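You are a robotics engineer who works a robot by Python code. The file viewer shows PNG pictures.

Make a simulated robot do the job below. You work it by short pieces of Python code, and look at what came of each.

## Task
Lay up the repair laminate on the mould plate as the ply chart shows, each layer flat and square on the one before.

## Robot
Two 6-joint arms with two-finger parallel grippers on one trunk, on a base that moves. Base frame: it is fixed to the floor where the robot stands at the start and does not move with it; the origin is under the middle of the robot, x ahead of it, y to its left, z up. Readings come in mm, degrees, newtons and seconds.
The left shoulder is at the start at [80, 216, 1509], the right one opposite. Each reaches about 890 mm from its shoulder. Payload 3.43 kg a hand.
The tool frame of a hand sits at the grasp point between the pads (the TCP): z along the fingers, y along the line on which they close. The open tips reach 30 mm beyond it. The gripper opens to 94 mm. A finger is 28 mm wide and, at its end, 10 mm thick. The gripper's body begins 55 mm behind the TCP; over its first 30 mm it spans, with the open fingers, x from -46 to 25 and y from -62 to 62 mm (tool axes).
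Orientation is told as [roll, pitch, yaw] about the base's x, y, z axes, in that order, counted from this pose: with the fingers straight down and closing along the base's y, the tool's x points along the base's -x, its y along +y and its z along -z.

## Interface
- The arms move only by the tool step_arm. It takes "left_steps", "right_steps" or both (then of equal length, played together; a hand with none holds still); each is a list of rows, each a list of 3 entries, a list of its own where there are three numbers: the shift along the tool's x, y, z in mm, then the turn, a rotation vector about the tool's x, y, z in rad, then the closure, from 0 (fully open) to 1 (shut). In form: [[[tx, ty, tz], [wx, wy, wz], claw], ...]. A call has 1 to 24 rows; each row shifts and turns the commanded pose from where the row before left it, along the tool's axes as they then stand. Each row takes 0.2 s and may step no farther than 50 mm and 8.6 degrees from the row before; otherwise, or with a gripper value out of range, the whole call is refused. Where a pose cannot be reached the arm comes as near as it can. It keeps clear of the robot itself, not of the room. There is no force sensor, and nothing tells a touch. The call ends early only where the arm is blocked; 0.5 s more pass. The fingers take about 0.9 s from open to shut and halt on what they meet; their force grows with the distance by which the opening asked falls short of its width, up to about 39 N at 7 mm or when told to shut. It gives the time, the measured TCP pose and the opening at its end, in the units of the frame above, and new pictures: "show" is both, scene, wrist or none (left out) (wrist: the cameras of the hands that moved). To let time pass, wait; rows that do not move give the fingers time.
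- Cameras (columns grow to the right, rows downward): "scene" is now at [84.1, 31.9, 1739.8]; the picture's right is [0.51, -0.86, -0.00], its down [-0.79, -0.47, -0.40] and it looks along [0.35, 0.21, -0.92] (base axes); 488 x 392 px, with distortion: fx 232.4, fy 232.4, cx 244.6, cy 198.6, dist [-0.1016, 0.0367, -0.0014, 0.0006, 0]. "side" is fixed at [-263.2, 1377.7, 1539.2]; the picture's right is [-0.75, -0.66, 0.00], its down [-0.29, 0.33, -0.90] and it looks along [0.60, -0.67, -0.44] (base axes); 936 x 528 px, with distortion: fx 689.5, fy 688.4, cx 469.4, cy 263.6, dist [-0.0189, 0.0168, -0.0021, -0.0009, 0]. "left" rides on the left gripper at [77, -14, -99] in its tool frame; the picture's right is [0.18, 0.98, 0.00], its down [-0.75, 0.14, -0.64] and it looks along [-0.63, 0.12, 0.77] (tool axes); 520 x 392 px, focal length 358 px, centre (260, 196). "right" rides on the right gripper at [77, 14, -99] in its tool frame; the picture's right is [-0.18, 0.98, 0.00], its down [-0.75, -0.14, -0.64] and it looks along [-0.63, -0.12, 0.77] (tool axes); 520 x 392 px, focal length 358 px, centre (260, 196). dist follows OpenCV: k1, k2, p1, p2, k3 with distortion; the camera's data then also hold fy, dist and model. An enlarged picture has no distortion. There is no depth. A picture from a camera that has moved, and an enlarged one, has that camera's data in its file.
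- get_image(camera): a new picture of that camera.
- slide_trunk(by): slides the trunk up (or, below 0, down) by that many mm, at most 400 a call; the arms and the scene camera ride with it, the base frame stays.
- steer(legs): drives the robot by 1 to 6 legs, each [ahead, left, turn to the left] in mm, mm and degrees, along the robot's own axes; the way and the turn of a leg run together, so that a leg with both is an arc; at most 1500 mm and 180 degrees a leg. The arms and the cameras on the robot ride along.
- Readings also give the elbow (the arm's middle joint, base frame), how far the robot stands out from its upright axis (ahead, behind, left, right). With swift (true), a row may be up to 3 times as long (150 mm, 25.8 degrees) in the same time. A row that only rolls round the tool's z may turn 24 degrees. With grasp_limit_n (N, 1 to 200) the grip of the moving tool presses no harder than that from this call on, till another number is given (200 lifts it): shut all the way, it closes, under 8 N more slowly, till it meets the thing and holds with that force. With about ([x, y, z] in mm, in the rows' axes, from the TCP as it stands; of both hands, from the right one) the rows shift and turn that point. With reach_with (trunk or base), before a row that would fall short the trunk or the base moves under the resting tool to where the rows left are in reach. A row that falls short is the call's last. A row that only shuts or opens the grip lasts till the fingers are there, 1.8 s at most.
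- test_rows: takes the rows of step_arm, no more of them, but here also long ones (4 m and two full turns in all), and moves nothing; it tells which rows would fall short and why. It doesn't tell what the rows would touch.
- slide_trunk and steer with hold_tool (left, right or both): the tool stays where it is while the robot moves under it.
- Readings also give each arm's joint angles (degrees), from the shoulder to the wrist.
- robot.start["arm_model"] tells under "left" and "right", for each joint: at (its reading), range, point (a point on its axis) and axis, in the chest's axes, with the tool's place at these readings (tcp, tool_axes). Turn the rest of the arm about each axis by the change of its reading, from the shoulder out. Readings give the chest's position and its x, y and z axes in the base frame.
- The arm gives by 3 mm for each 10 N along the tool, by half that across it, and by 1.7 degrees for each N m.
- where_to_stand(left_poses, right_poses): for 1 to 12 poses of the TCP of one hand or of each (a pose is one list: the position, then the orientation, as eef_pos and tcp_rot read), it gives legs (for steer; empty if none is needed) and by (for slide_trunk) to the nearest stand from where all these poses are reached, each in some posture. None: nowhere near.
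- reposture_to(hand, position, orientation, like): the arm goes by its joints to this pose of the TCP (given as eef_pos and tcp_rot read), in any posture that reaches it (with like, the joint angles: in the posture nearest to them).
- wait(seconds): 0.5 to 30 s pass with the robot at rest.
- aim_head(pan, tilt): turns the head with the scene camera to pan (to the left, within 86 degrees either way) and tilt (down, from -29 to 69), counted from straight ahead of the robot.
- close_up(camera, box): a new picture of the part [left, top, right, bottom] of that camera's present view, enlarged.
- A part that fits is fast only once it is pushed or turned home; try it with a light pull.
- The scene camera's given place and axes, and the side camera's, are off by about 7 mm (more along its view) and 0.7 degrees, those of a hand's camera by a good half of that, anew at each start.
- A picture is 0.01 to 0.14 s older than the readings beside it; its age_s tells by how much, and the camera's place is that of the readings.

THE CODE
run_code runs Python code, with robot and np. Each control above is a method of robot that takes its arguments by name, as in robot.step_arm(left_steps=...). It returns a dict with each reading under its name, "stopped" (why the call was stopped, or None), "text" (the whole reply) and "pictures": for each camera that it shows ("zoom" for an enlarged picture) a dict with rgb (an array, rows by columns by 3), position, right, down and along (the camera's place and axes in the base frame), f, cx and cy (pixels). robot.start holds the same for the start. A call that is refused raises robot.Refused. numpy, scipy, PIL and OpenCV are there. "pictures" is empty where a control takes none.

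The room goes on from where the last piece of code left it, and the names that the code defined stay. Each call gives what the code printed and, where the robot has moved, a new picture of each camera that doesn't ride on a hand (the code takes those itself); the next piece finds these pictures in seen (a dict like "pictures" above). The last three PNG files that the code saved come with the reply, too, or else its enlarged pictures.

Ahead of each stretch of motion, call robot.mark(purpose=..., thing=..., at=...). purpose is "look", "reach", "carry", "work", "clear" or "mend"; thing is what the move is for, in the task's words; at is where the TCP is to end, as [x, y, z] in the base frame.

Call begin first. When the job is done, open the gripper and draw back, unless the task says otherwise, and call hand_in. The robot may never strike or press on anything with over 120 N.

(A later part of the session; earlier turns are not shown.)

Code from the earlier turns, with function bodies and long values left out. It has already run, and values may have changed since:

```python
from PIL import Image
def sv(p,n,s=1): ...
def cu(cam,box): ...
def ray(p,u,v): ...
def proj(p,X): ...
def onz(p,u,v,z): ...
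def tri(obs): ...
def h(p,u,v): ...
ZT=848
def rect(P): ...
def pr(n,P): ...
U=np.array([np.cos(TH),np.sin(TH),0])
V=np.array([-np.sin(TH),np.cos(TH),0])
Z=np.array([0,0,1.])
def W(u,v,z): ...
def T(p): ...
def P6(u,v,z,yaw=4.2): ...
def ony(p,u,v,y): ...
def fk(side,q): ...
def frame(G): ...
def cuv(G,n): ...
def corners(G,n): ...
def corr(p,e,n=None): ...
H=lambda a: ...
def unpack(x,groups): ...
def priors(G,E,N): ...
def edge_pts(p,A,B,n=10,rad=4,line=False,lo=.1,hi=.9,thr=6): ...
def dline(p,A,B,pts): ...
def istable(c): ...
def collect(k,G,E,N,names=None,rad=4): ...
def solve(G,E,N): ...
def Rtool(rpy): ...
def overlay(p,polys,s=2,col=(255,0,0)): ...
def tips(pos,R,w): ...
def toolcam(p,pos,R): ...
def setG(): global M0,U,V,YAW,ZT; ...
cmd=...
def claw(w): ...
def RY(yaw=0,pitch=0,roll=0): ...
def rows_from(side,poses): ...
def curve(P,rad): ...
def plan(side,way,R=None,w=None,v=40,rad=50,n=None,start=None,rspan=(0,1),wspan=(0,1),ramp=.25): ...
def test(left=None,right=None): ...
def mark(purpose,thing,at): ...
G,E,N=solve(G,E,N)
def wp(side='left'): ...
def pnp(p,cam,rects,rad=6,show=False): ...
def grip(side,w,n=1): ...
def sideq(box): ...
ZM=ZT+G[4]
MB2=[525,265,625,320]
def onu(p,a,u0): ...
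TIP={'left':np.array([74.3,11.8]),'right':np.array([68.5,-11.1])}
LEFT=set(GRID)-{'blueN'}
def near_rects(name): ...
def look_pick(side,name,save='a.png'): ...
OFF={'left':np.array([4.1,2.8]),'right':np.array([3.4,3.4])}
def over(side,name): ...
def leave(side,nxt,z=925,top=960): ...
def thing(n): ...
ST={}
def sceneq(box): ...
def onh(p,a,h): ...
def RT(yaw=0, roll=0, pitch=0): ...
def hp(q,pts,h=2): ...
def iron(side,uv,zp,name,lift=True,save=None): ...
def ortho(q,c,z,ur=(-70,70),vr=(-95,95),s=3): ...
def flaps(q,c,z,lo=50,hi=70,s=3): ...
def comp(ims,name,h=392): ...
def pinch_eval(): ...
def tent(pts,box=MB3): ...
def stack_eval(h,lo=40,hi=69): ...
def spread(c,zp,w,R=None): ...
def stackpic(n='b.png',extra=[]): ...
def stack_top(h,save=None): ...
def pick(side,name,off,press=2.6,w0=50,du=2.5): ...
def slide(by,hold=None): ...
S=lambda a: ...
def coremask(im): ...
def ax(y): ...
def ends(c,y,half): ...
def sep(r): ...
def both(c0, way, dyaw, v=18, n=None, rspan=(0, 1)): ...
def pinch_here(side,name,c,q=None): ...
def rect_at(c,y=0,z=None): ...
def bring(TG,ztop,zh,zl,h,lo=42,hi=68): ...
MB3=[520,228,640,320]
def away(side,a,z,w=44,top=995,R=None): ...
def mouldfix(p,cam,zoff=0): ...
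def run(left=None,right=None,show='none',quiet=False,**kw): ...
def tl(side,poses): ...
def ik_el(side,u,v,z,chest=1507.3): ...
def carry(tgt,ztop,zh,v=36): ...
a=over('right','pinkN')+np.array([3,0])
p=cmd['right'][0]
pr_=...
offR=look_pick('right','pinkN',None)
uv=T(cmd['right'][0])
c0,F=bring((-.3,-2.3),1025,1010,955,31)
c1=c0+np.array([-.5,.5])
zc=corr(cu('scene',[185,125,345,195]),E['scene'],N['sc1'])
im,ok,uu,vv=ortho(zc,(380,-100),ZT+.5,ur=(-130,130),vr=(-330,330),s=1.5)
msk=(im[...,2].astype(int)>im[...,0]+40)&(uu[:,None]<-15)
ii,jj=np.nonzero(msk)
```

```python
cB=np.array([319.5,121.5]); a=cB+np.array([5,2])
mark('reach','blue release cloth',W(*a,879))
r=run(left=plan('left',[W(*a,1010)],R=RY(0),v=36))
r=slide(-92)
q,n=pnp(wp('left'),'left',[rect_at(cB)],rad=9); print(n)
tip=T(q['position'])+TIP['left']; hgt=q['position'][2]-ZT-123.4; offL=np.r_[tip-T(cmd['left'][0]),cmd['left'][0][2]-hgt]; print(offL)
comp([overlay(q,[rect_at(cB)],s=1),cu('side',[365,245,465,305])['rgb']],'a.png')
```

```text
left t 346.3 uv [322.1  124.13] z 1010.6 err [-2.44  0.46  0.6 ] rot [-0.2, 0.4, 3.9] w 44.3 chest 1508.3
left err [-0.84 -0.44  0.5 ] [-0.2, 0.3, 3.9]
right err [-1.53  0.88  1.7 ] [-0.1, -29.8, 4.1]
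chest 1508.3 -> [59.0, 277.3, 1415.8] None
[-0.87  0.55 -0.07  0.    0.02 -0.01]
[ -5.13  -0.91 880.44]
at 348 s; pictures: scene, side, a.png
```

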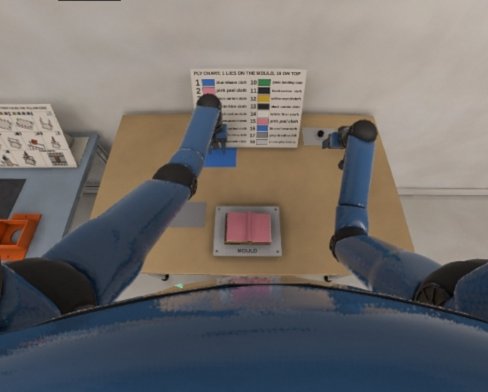

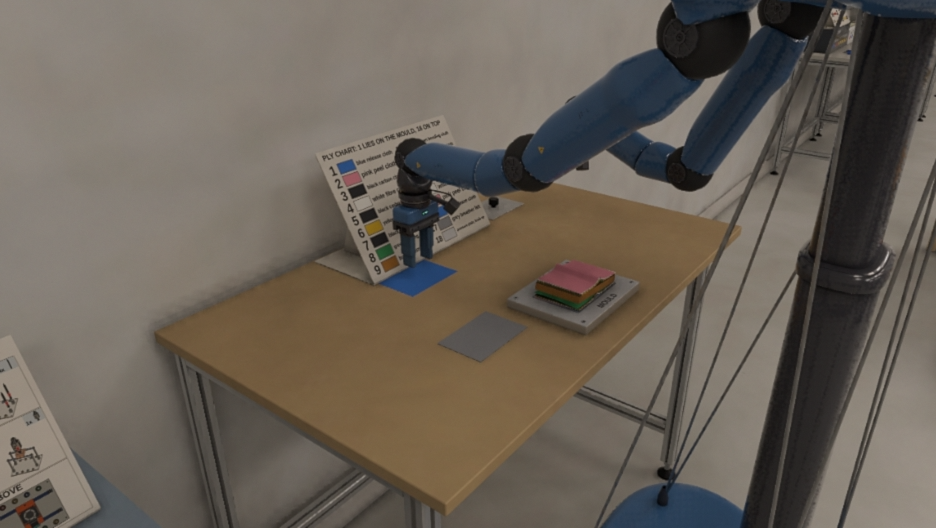

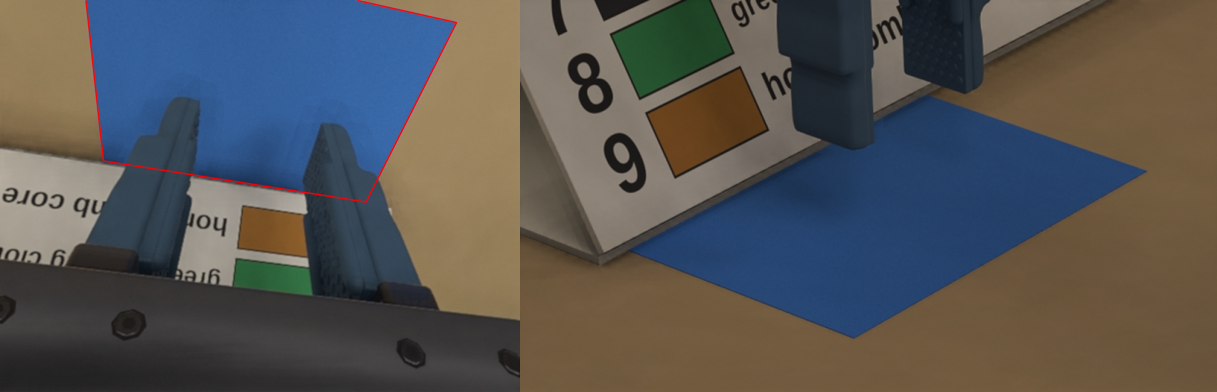

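```python
p=wp('left'); q,n=pnp(p,'left',[rect_at(cB)],rad=9); print(n, T(q['position'])+TIP['left']-cB, q['position'][2]-ZT-123.4)
Image.fromarray(overlay(q,[rect_at(cB)])).save('a.png')
Image.fromarray(robot.get_image(camera='side')['pictures']['side']['rgb']).save('b.png')
Image.fromarray(robot.get_image(camera='scene')['pictures']['scene']['rgb']).resize((976,784)).save('c.png')
print(OFF,cuv(G,'grey'),TIP)
```

```text
[-0.87  0.55 -0.07  0.    0.02 -0.01] [-0.13  1.09] 37.56527828556895
{'left': array([4.1, 2.8]), 'right': array([3.4, 3.4])} (np.float64(62.93340696313231), np.float64(230.09581953508484)) {'left': array([74.3, 11.8]), 'right': array([ 68.17, -11.33])}
at 348 s; pictures: a.png, b.png, c.png
```

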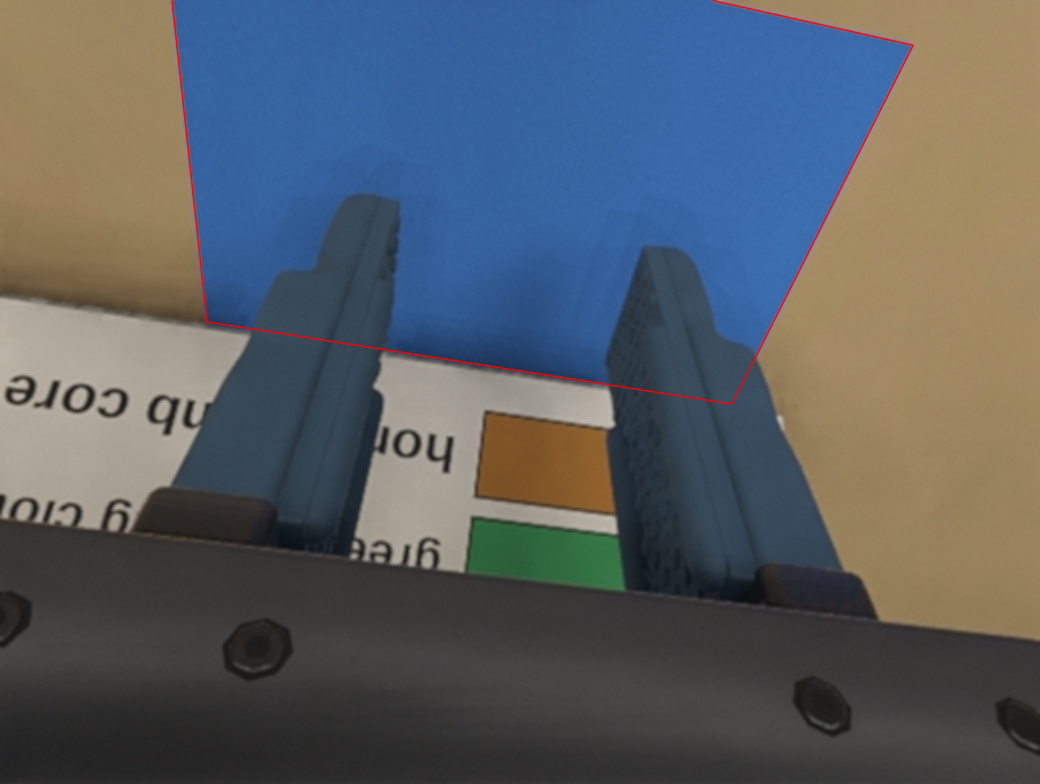

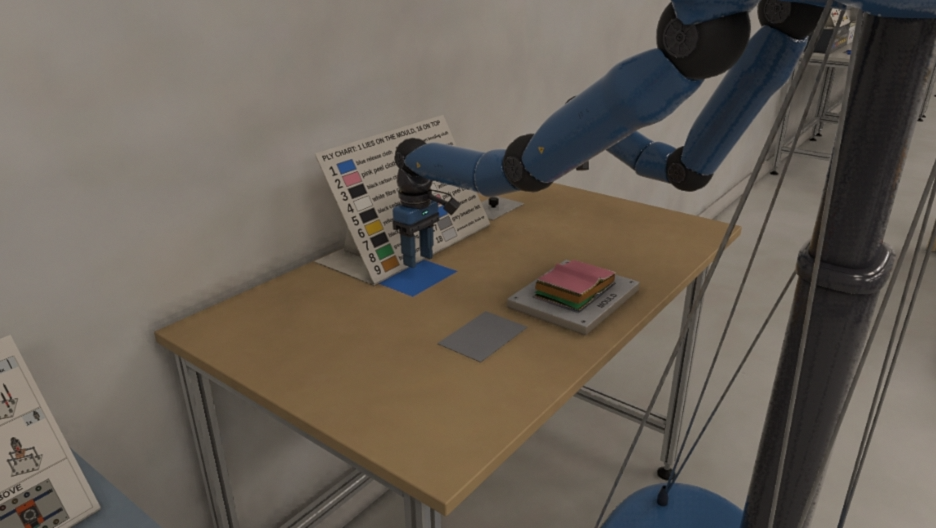

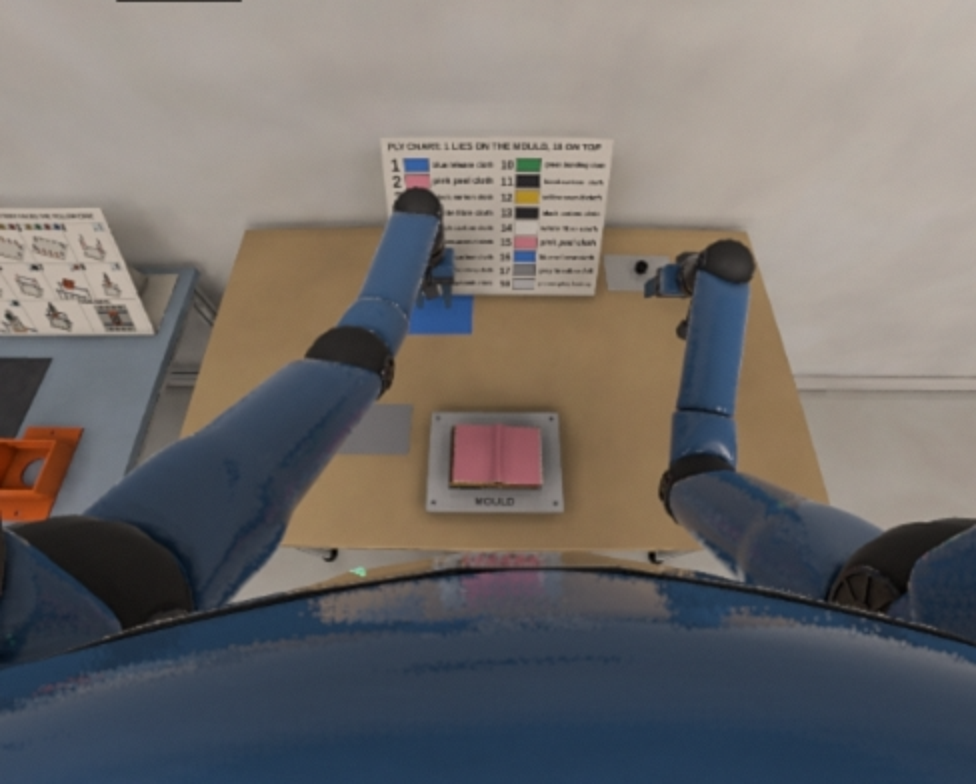

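```python
pk=cB-offL[:2]+np.array([2.5,0]); zt=877.4
mark('reach','blue release cloth',W(pk[0]-10,pk[1],zt))
pl=plan('left',[W(*pk,zt+18),W(*pk,zt)],v=11,rad=8)
pl+=plan('left',[W(pk[0]-10,pk[1],zt)],start=pl[-1],n=3)
r=run(left=pl)
p=wp('left'); c=cB-np.array([10,0]); q,n=pnp(p,'left',[rect_at(c)],rad=9); print(n, T(q['position'])+TIP['left']-c, q['position'][2]-ZT-123.4)
Image.fromarray(overlay(q,[rect_at(c)])).save('a.png')
```

```text
left t 350.1 uv [315.53 123.29] z 880.6 err [-1.66  0.77  3.2 ] rot [0.0, -0.2, 3.9] w 44.1 chest 1415.4
[-1.13 -0.15 -0.13  0.03  0.1   0.16] [ 1.91 -0.14] -0.18610653398187083
at 350 s; pictures: scene, side, a.png
```

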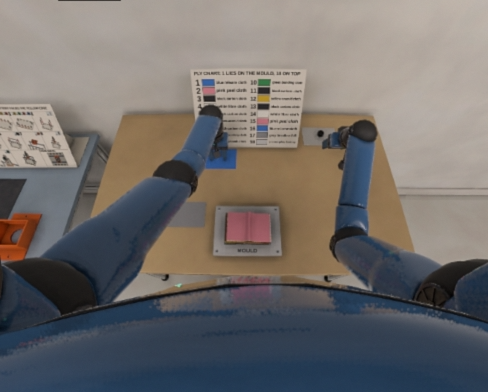

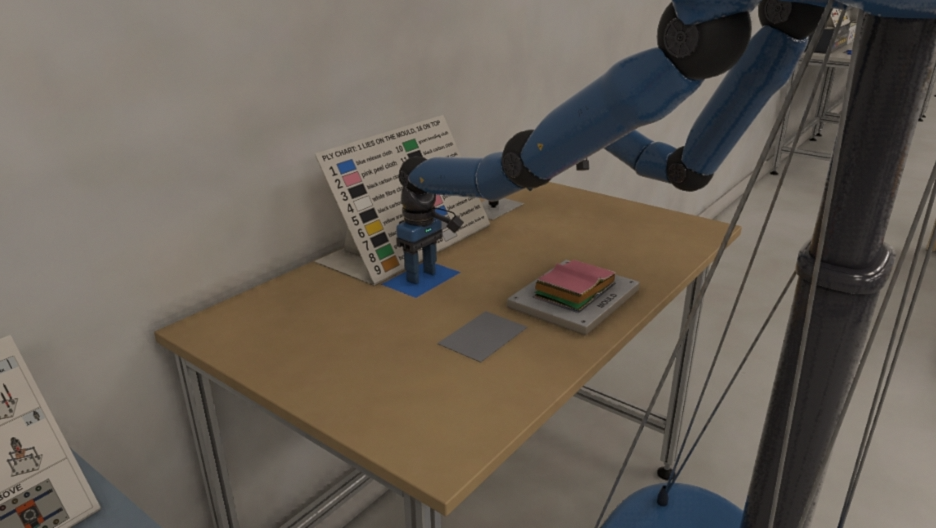

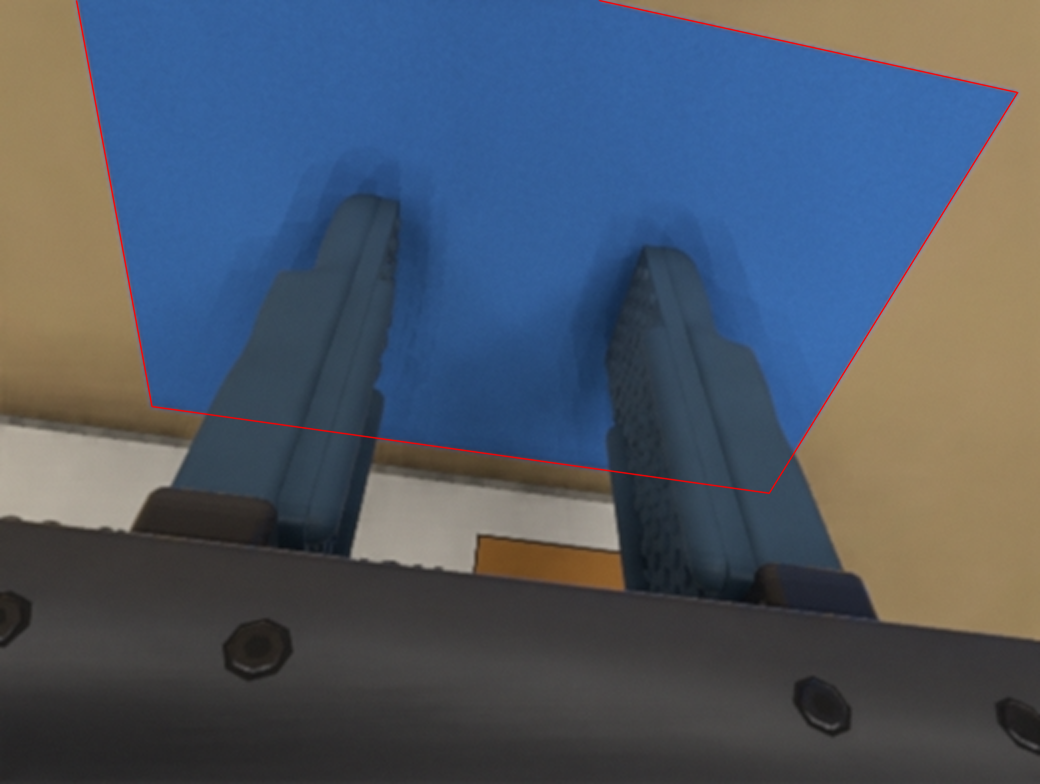

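```python
r=pinch_here('left','blueF',c,q); LEFT.discard('blueF'); print(ST['w'],ST['o'])
```

```text
left t 352.1 uv [315.01 123.13] z 880.6 err [-2.16  0.57  3.2 ] rot [-0.1, 0.0, 4.2] w 2.1 chest 1415.4
L v=60.0 a=0.0 far=61.7 | R v=-61.0 a=1.0 far=50.7 | yaw 0.5 (far corners -5.2) centre [ 5.63 -0.5 ] slack 29.0
tips [ 1.91 -0.14]
2.1 [7.63 0.91]
at 352 s; pictures: scene, side, a.png
```

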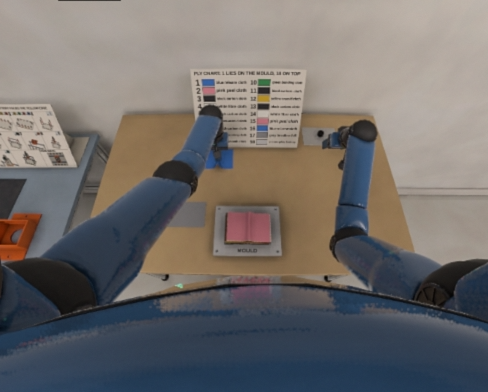

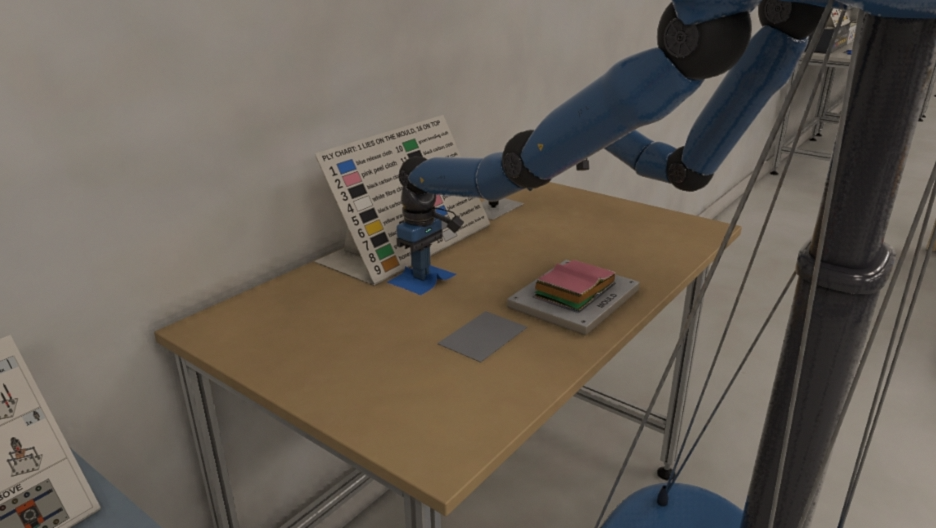

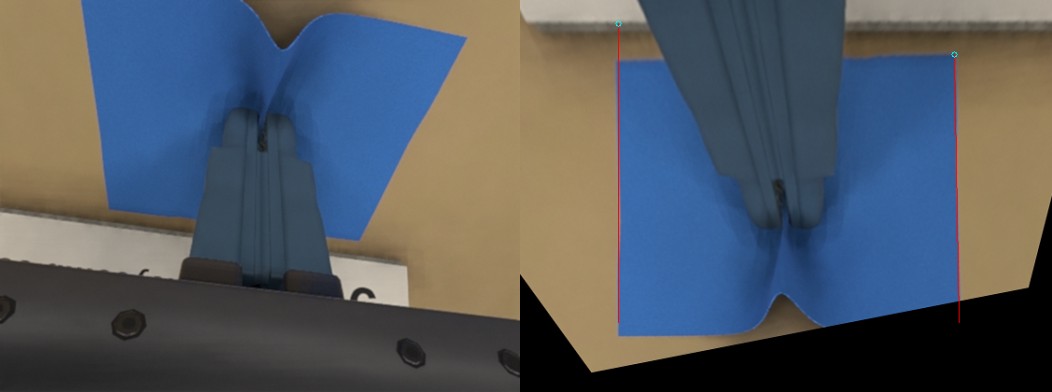

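```python
ST['F']['cen']=np.array([-.9,-.5])
mark('carry','blue release cloth',W(7,-1,926))
slide(92)
print(T(cmd['left'][0]),cmd['left'][0][2])
c0,F=bring((-.3,-2.3),1025,1010,956,31.5)
```

```text
left err [-3.46  0.97 -0.9 ] [0.0, 0.2, 4.1]
right err [-0.73 -1.22  1.2 ] [-0.2, -29.8, 4.1]
chest 1415.4 -> [59.5, 275.6, 1504.6] None
[317.13 122.41] 969.4
left t 357.1 uv [ 5.86 -0.2 ] z 1009.9 err [-2.41  0.52 -0.1 ] rot [0.0, 0.3, 4.2] w 2.1 chest 1504.6
screws 2 fix [ 0.24  0.88  0.92  0.04 -0.03 -0.03] correction [-1.22 -0.2 ] bare touch cmd 901.4579223647506
left t 359.0 uv [ 5.01 -0.84] z 957.1 err [-2.36 -0.02  1.1 ] rot [0.0, 0.1, 4.1] w 2.1 chest 1504.6
screws 2 L v=59.7 a=2.0 far=52.3 | R v=-56.0 a=1.0 far=61.7 | yaw 1.5 (far corners 4.6) centre [7.54 1.83] slack 34.3
hand height 57.8
at 359 s; pictures: scene, side, b.png, a.png
```

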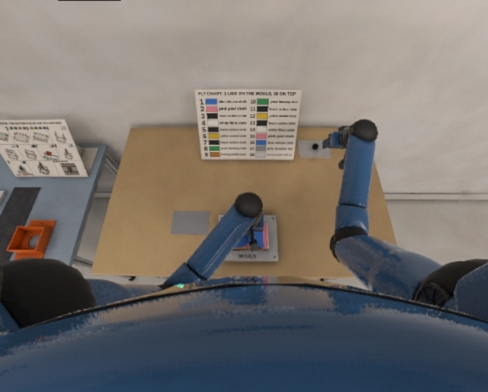

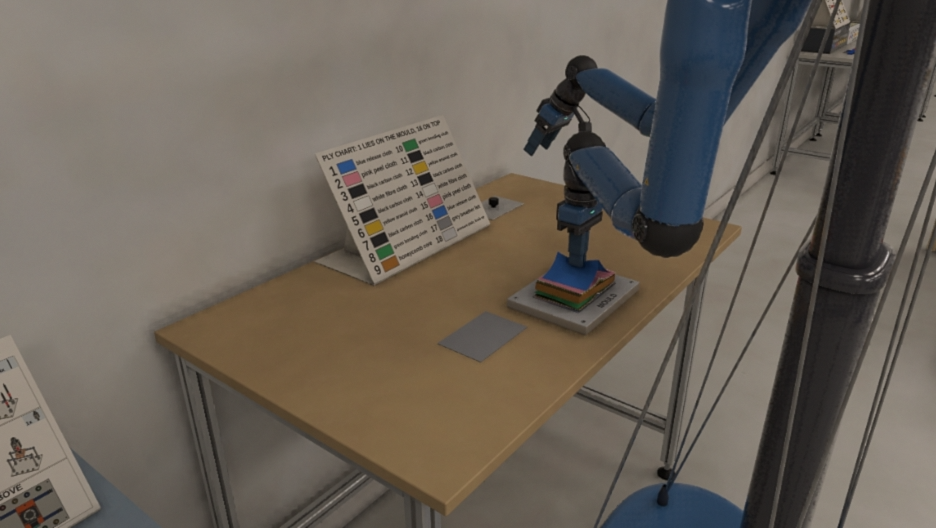

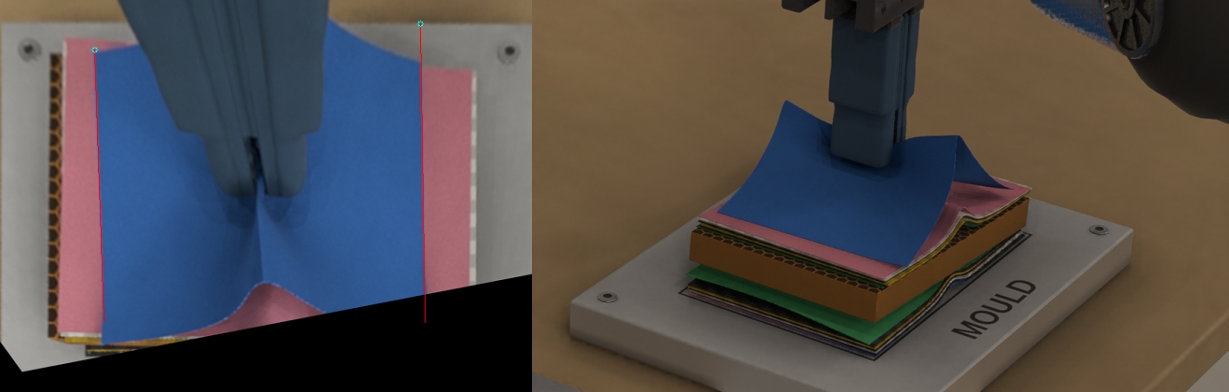

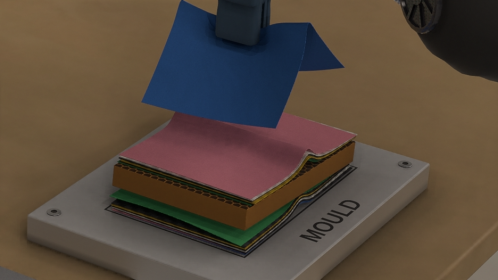

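```python
c1=c0+np.array([0,-.3])
r=spread(c1,923.3,33.5,R=RY(-1.6))
```

```text
left t 360.5 uv [ 5.43 -2.07] z 925.6 err [-1.88 -0.92  2.3 ] rot [-0.1, 0.2, 2.9] w 2.1 chest 1505.5
left t 361.8 uv [ 5.1  -2.45] z 925.7 err [-2.18 -1.32  2.4 ] rot [-0.2, 0.1, 2.9] w 33.4 chest 1505.5
at 362 s; pictures: scene, side, b.png
```

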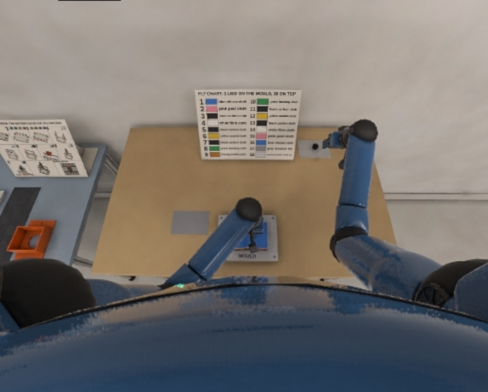

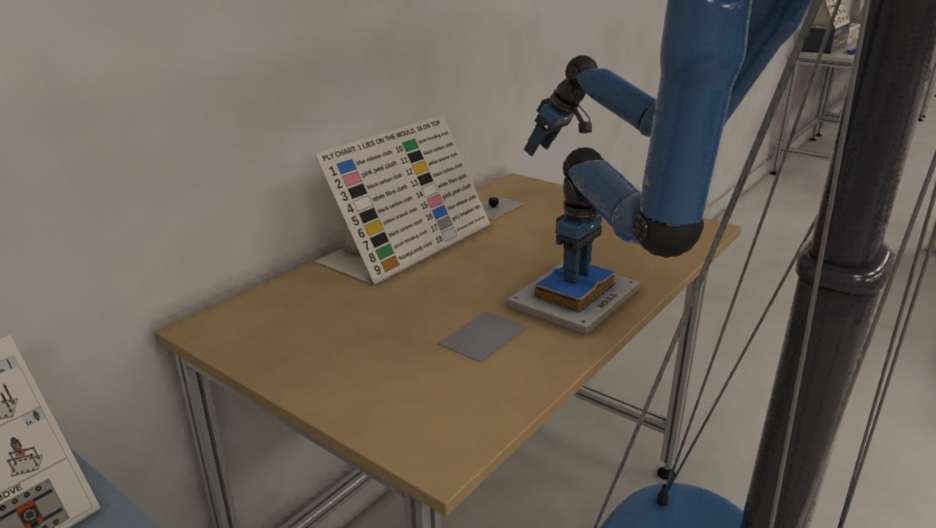

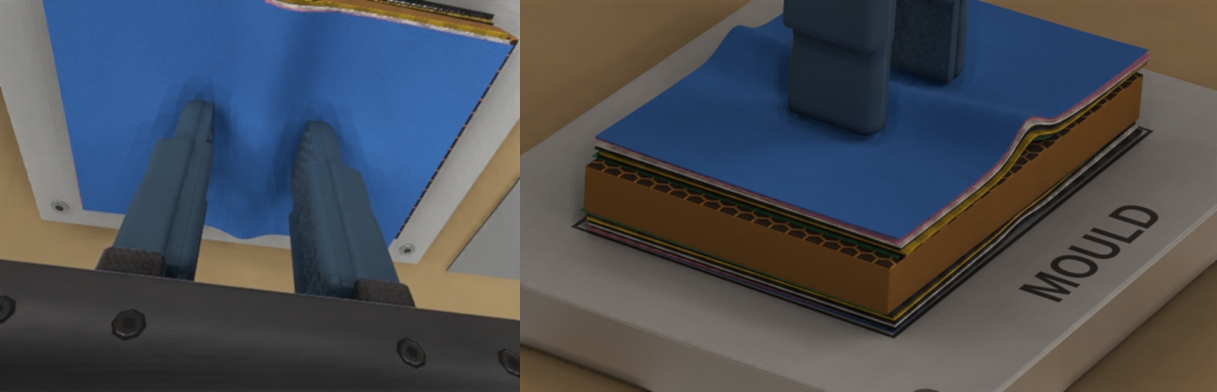

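```python
q,n=mouldfix(wp('left'),'left'); F=flaps(q,(0,0),ZM+26,lo=64,hi=84); im0=F['img']
a=over('left','grey')
print(tl('left',away('left',a,918,w=46,top=990)+[[W(*a,877),RY(0),claw(46)]]))
mark('reach','grey breather felt',W(*a,878))
r=run(left=away('left',a,918,w=46,top=990))
off=look_pick('left','grey','a.png')
comp([im0,stack_top(33),cu('side',MB2)['rgb']],'b.png')
```

```text
screws 2 L v=73.7 a=-0.5 far=44.0 | R v=-76.0 a=-0.5 far=50.7 | yaw -0.5 (far corners 2.6) centre [-2.67 -1.17] slack 0.3
ok
left t 364.8 uv [ 64.04 233.66] z 918.0 err [-3.04  0.55  0.  ] rot [-0.2, 0.3, 4.1] w 46.1 chest 1505.2
pnp [-1.06 -0.16 -1.23  0.03  0.03 -0.01] tips-cloth [-1.61  0.81] height 36.5 tip-cmd, touch cmd z [ -5.71  -1.99 881.49]
at 365 s; pictures: scene, side, a.png, b.png
```

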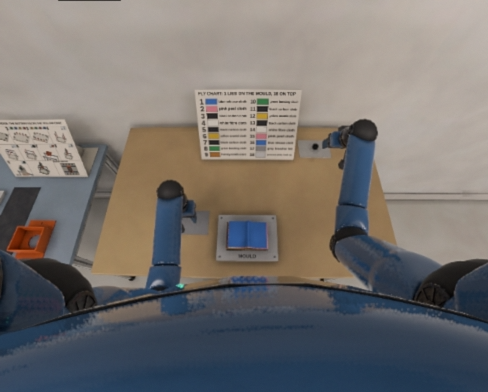

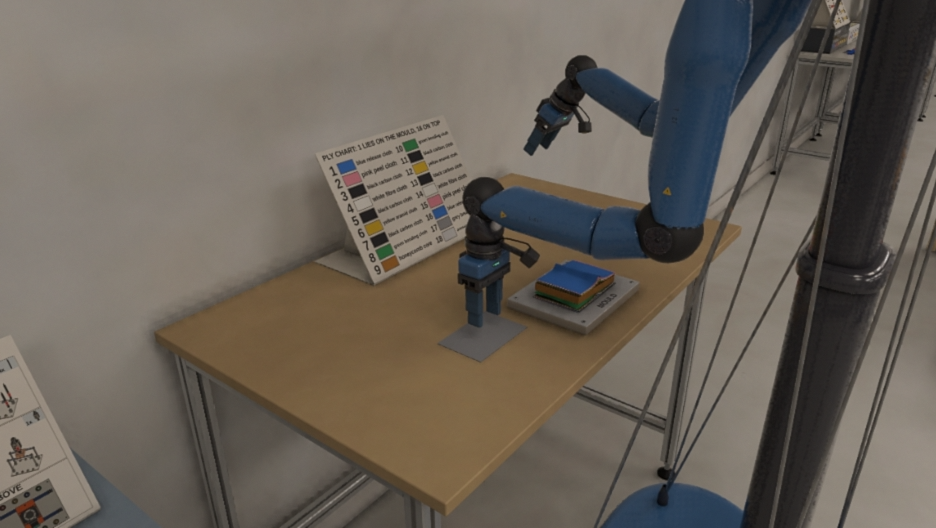

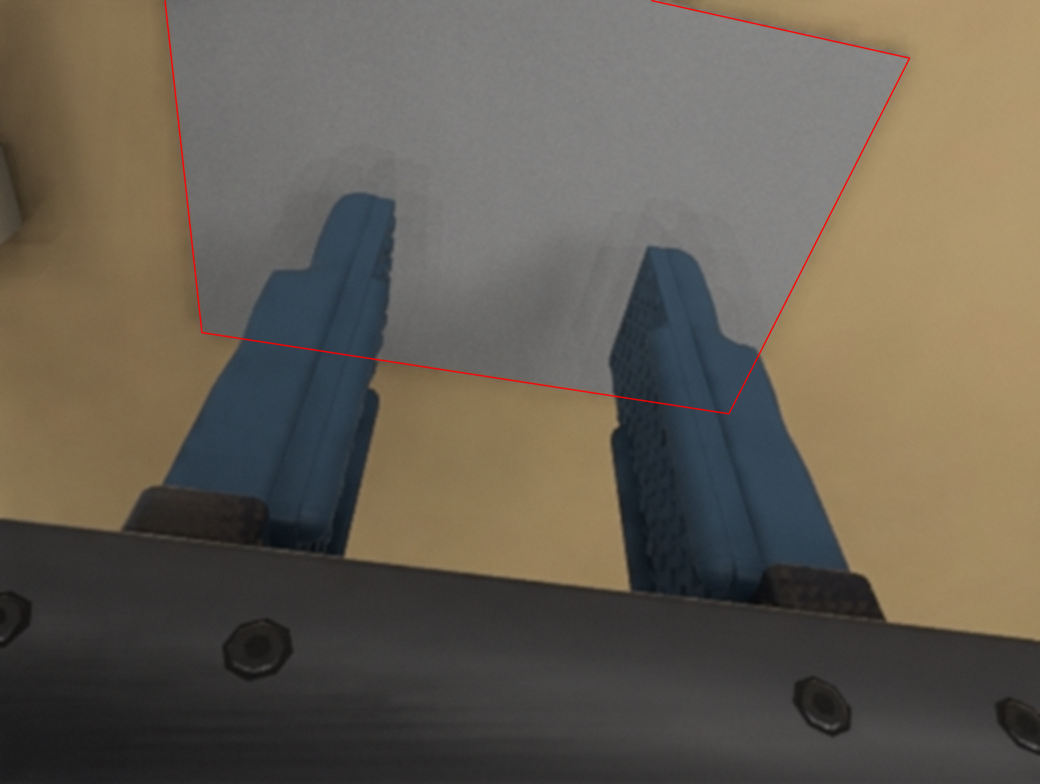

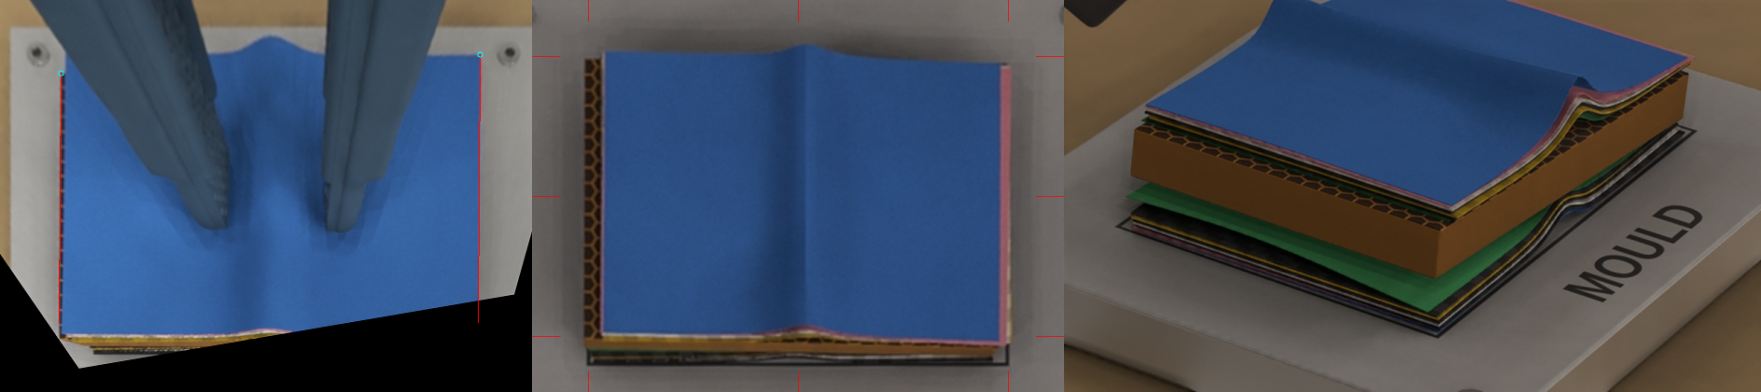

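```python
r=pick('left','grey',off,press=3.0,w0=46); print(ST['w'])
comp([cu('side',[400,260,560,380])['rgb']],'b.png')
```

```text
left t 366.2 uv [ 68.98 231.2 ] z 882.2 err [-2.1  -1.04  4.01] rot [0.0, 0.0, 4.3] w 46.1 chest 1506.1
tips on cloth [2.55 0.43] h 0.20945655580598554
left t 368.2 uv [ 69.67 231.15] z 881.0 err [-1.4  -1.04  2.81] rot [0.0, 0.0, 4.3] w 3.2 chest 1504.6
L v=61.3 a=-2.5 far=54.0 | R v=-59.7 a=12.0 far=60.0 | yaw 4.8 (far corners 2.8) centre [-0.82  0.83] slack 29.0
3.2
at 368 s; pictures: scene, side, a.png, b.png
```

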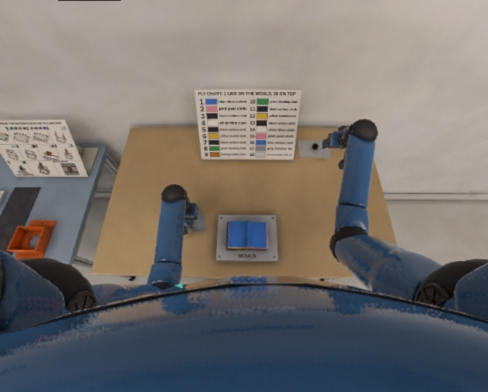

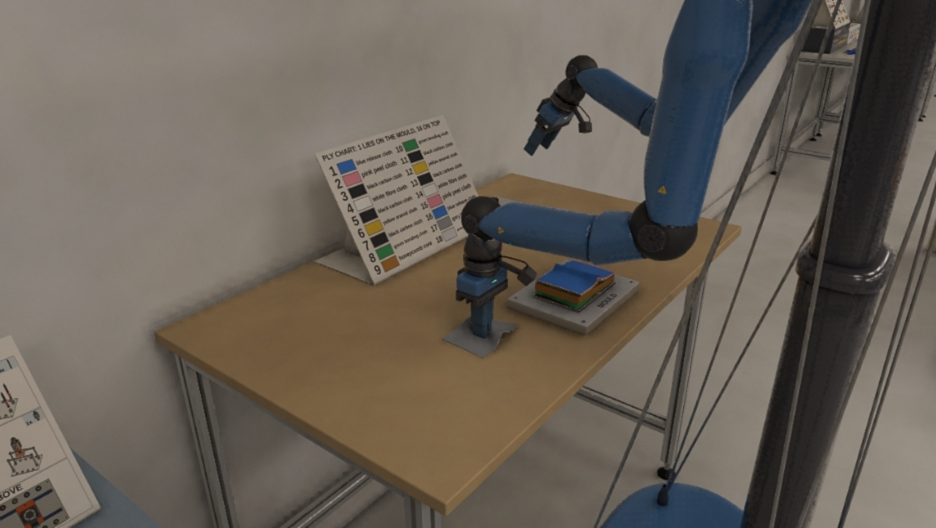

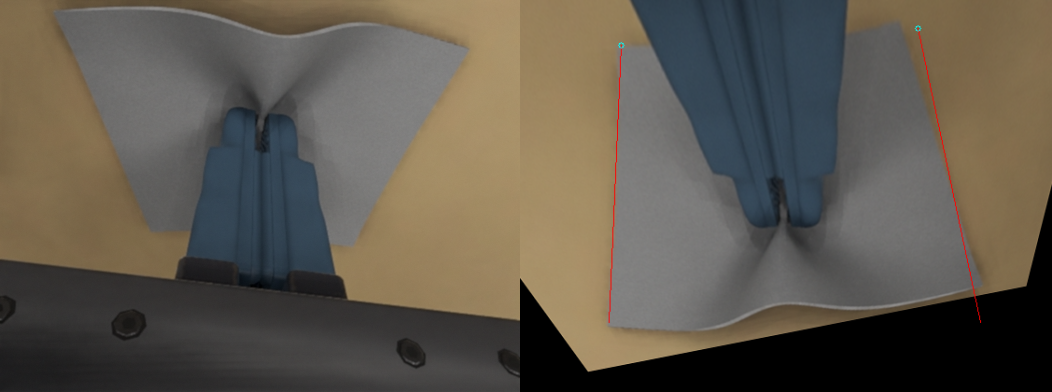

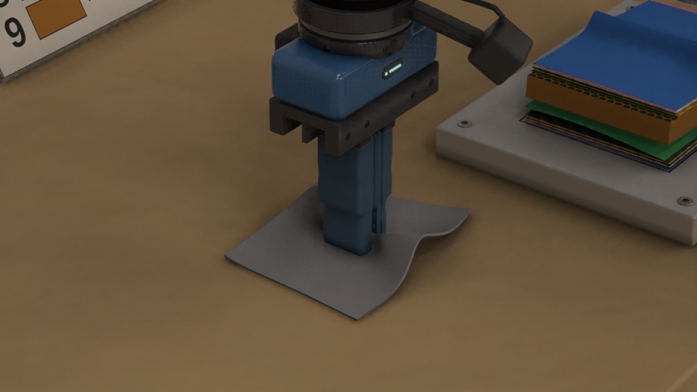

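```python
ST['F']['cen']=np.array([0,.3])
side='left'; r=carry(np.array((.3,-1.8))-ST['F']['cen'],1022,1005)
comp([wp('left')['rgb'],cu('side',MB3)['rgb']],'b.png')
```

```text
left t 371.3 uv [ 6.33 -0.63] z 1005.2 err [-2.13 -0.67  0.2 ] rot [0.1, 0.3, 4.2] w 3.2 chest 1505.5
screws 2 fix [-0.21  0.15 -0.22  0.01  0.01 -0.02] correction [-0.64 -0.02] bare touch cmd 899.6018721352034
at 371 s; pictures: scene, side, b.png
```

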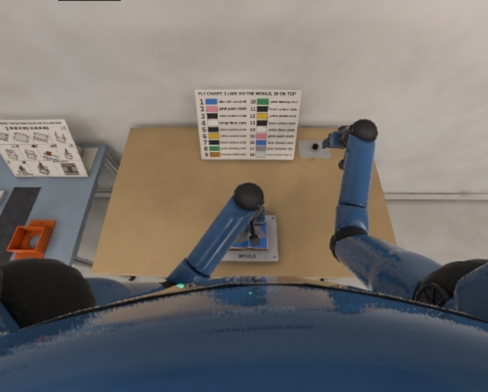

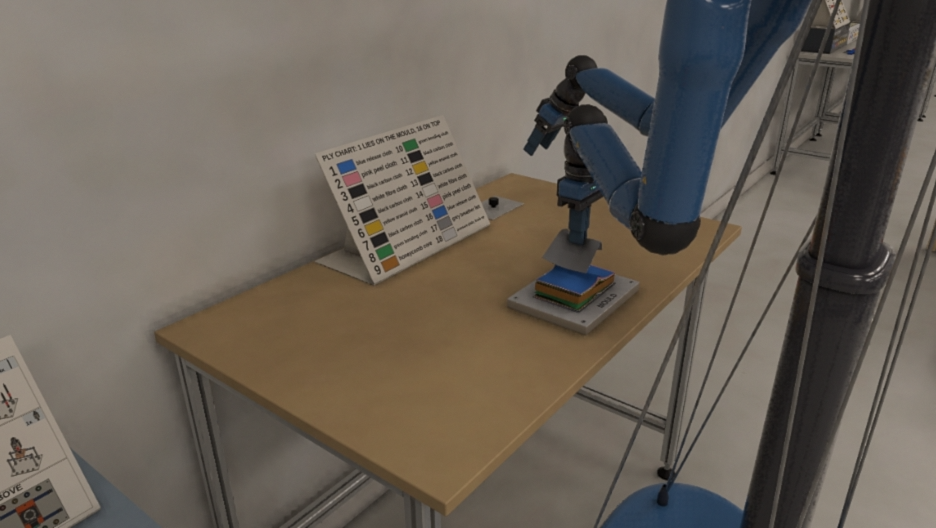

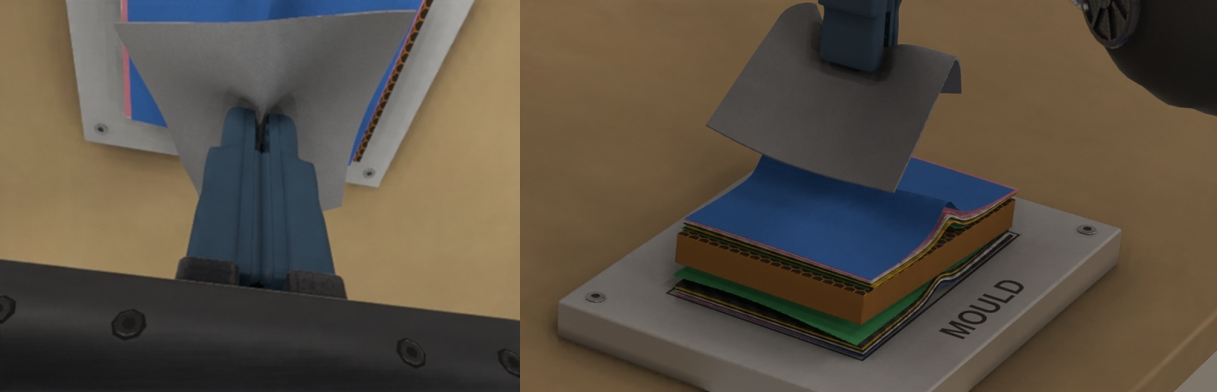

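```python
d=np.clip(ST['d'],-3,3); c0=T(cmd['left'][0])+d*np.array([.7,.5])
r=run(left=plan('left',[W(*c0,996),W(*c0,950)],v=10,rad=6))
F=stack_eval(32,lo=42,hi=72); comp([F['img'],cu('side',MB3)['rgb']],'b.png'); comp([wp('left')['rgb'],stack_top(33)],'a.png')
```

```text
left t 373.4 uv [5.53 0.73] z 950.9 err [-2.59  0.67  0.9 ] rot [0.1, 0.3, 4.2] w 3.2 chest 1505.5
screws 2 L v=68.0 a=-0.5 far=61.7 | R v=-69.7 a=-0.5 far=61.3 | yaw -0.5 (far corners -0.1) centre [11.5  -0.83] slack 12.3
hand height 54.2
at 373 s; pictures: scene, side, b.png, a.png
```

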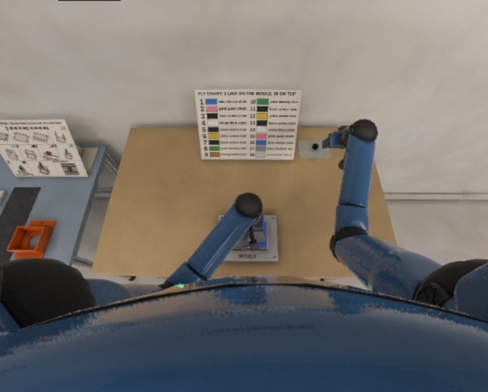

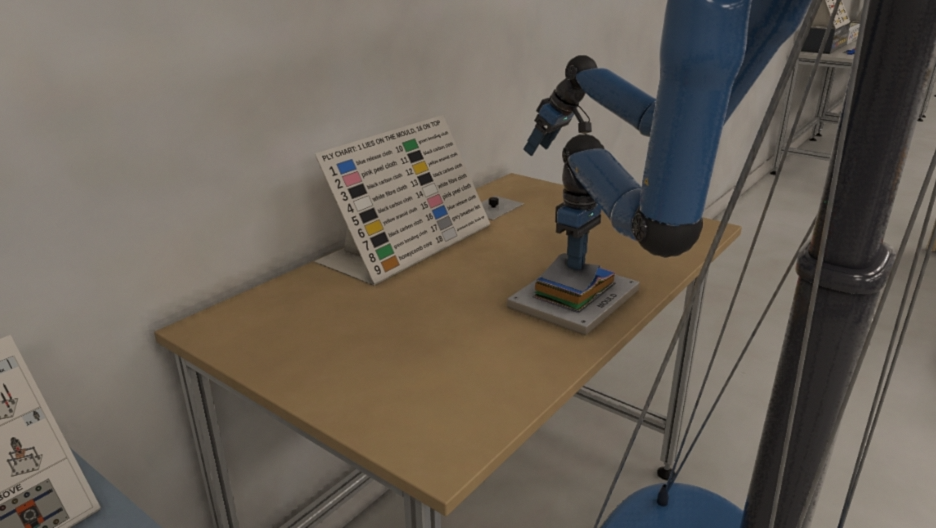

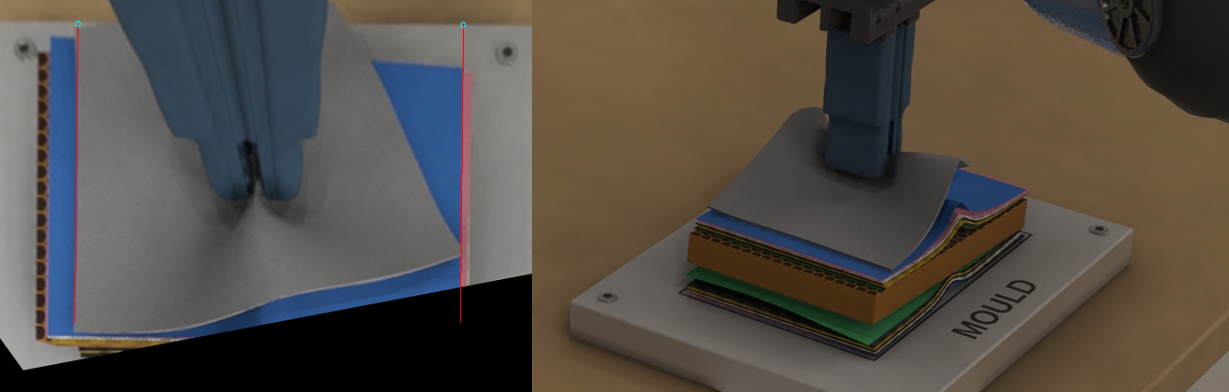

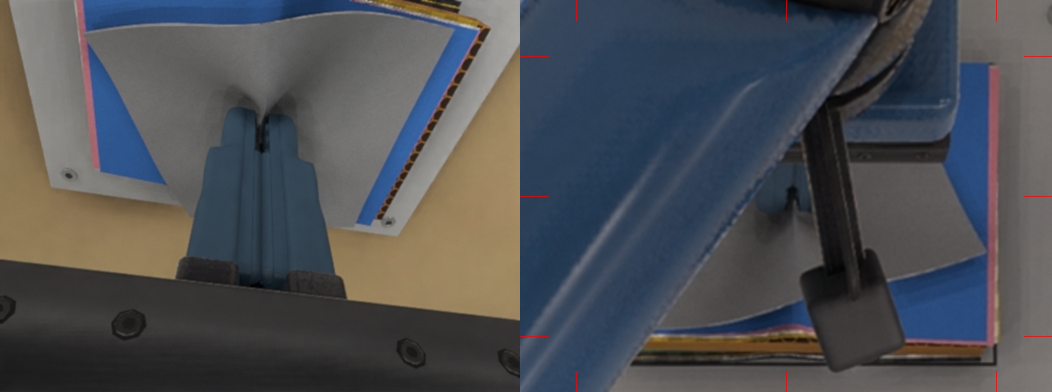

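```python
tt={s:RY(0).T@(U*TIP[s][0]+V*TIP[s][1]-Z*123.4) for s in TIP}
def tip3(q,side): return q['position']+cmd[side][1]@tt[side]
q,n=mouldfix(wp('left'),'left'); t=tip3(q,'left'); print(T(t),t[2])
bias=t-(cmd['left'][0]+cmd['left'][1]@np.array([0,0,24.])); print('bias',bias, T(cmd['left'][0]))
bxy=np.array([bias[0],bias[1],0])
R1=RT(1.5,-12,0)
tipw=W(1.8,11.8,913)
p1=tipw-bxy-R1@np.array([0,0,24.])
pl=plan('left',[p1],R=R1,n=6)
print(tl('left',pl),T(p1),p1[2])
r=run(left=pl)
q,n=mouldfix(wp('left'),'left'); t=tip3(q,'left'); print(n,T(t),t[2])
F=flaps(q,(0,0),ZM+32,lo=55,hi=80); comp([F['img'],cu('side',MB3)['rgb']],'b.png'); comp([q['rgb']],'a.png')
```

```text
screws 2 [1.34 0.01] 930.7584639956593
bias [-6.72 -0.35  4.76] [ 8.06 -0.12]
ok [ 8.53 16.66] 936.4755424176113
left t 374.8 uv [ 5.5  18.57] z 937.8 err [-3.16  1.69  1.32] rot [-12.0, 0.5, 5.6] w 3.2 chest 1505.6
screws 2 [-0.31 -1.9  -0.45  0.    0.02 -0.03] [3.76 9.82] 912.9232945269237
L v=70.0 a=0.0 far=57.0 | R v=-69.7 a=1.0 far=53.0 | yaw 0.5 (far corners -1.6) centre [4.46 0.17] slack 10.3
at 375 s; pictures: scene, side, b.png, a.png
```

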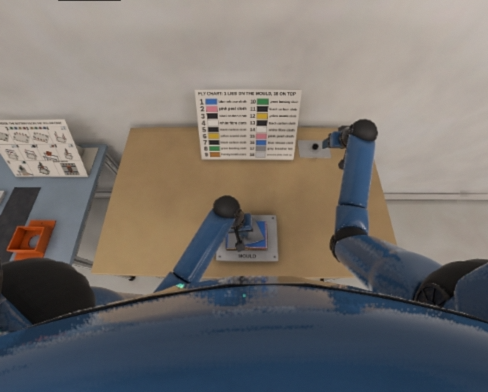

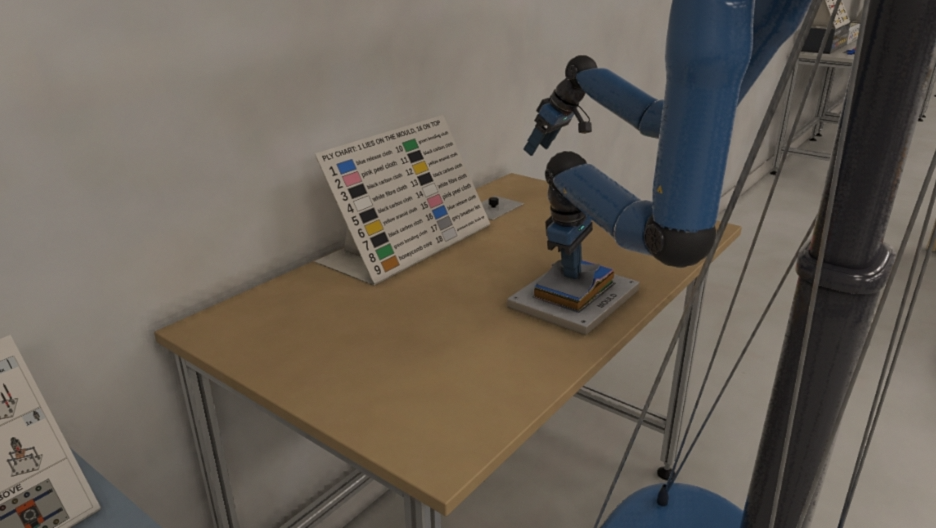

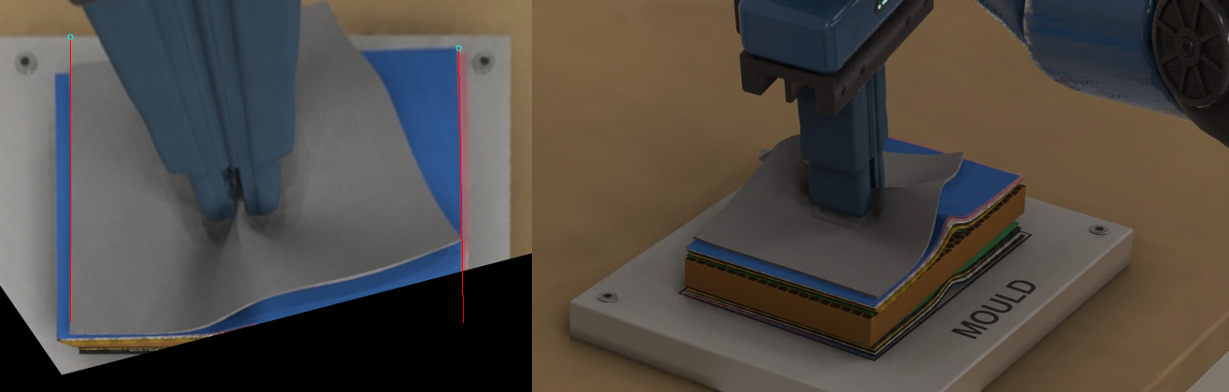

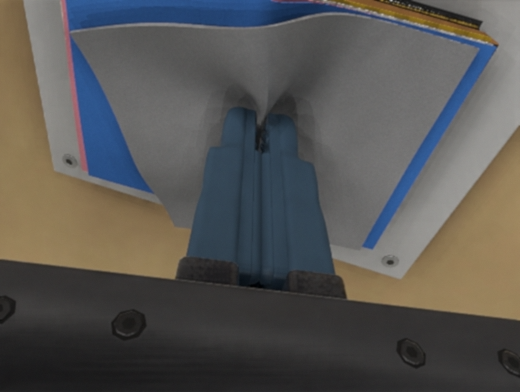

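```python
tipw2=W(1.8-1.8,11.8+4.0,902.0)
p2=tipw2-bxy-R1@np.array([0,0,24.])
pl=plan('left',[p2+Z*9,p2],v=6,rad=3)
r=run(left=pl)
q,n=mouldfix(wp('left'),'left'); t=tip3(q,'left'); print(n,T(t),t[2])
F=flaps(q,(0,0),ZM+27,lo=55,hi=80); comp([F['img'],cu('side',MB3)['rgb']],'a.png')
mark('work','grey breather felt',p2+R1@np.array([0,-15.4,0]))
pl=[[p2+R1@np.array([0,-(w-3.2)/2,0]),R1,claw(w)] for w in np.linspace(3.2,34,8)[1:]]
r=run(left=pl)
q,n=mouldfix(wp('left'),'left'); t=tip3(q,'left'); print(n,T(t),t[2])
F=flaps(q,(0,0),ZM+27,lo=55,hi=80); comp([F['img'],cu('side',MB3)['rgb']],'b.png'); comp([q['rgb']],'c.png')
```

```text
left t 375.7 uv [ 5.03 20.41] z 928.0 err [-1.68 -0.37  2.52] rot [-12.1, 0.3, 5.5] w 3.2 chest 1505.7
screws 2 [-0.75 -1.27 -1.    0.01  0.04 -0.03] [ 2.39 12.25] 904.1741707782503
L v=75.0 a=-1.0 far=60.3 | R v=-71.7 a=0.0 far=56.7 | yaw -0.5 (far corners -1.4) centre [7.96 1.67] slack 3.3
left t 377.5 uv [4.67 7.  ] z 930.5 err [-2.55  1.22  1.82] rot [-11.7, 0.6, 5.6] w 33.9 chest 1505.5
screws 2 [-1.74 -0.21 -0.93 -0.12  0.04  0.12] [ 1.13 -1.33] 907.8428565477213
L v=77.3 a=0.0 far=60.7 | R v=-66.0 a=0.5 far=49.0 | yaw 0.2 (far corners -4.7) centre [4.56 5.67] slack 6.7
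at 377 s; pictures: scene, side, a.png, b.png, c.png
```

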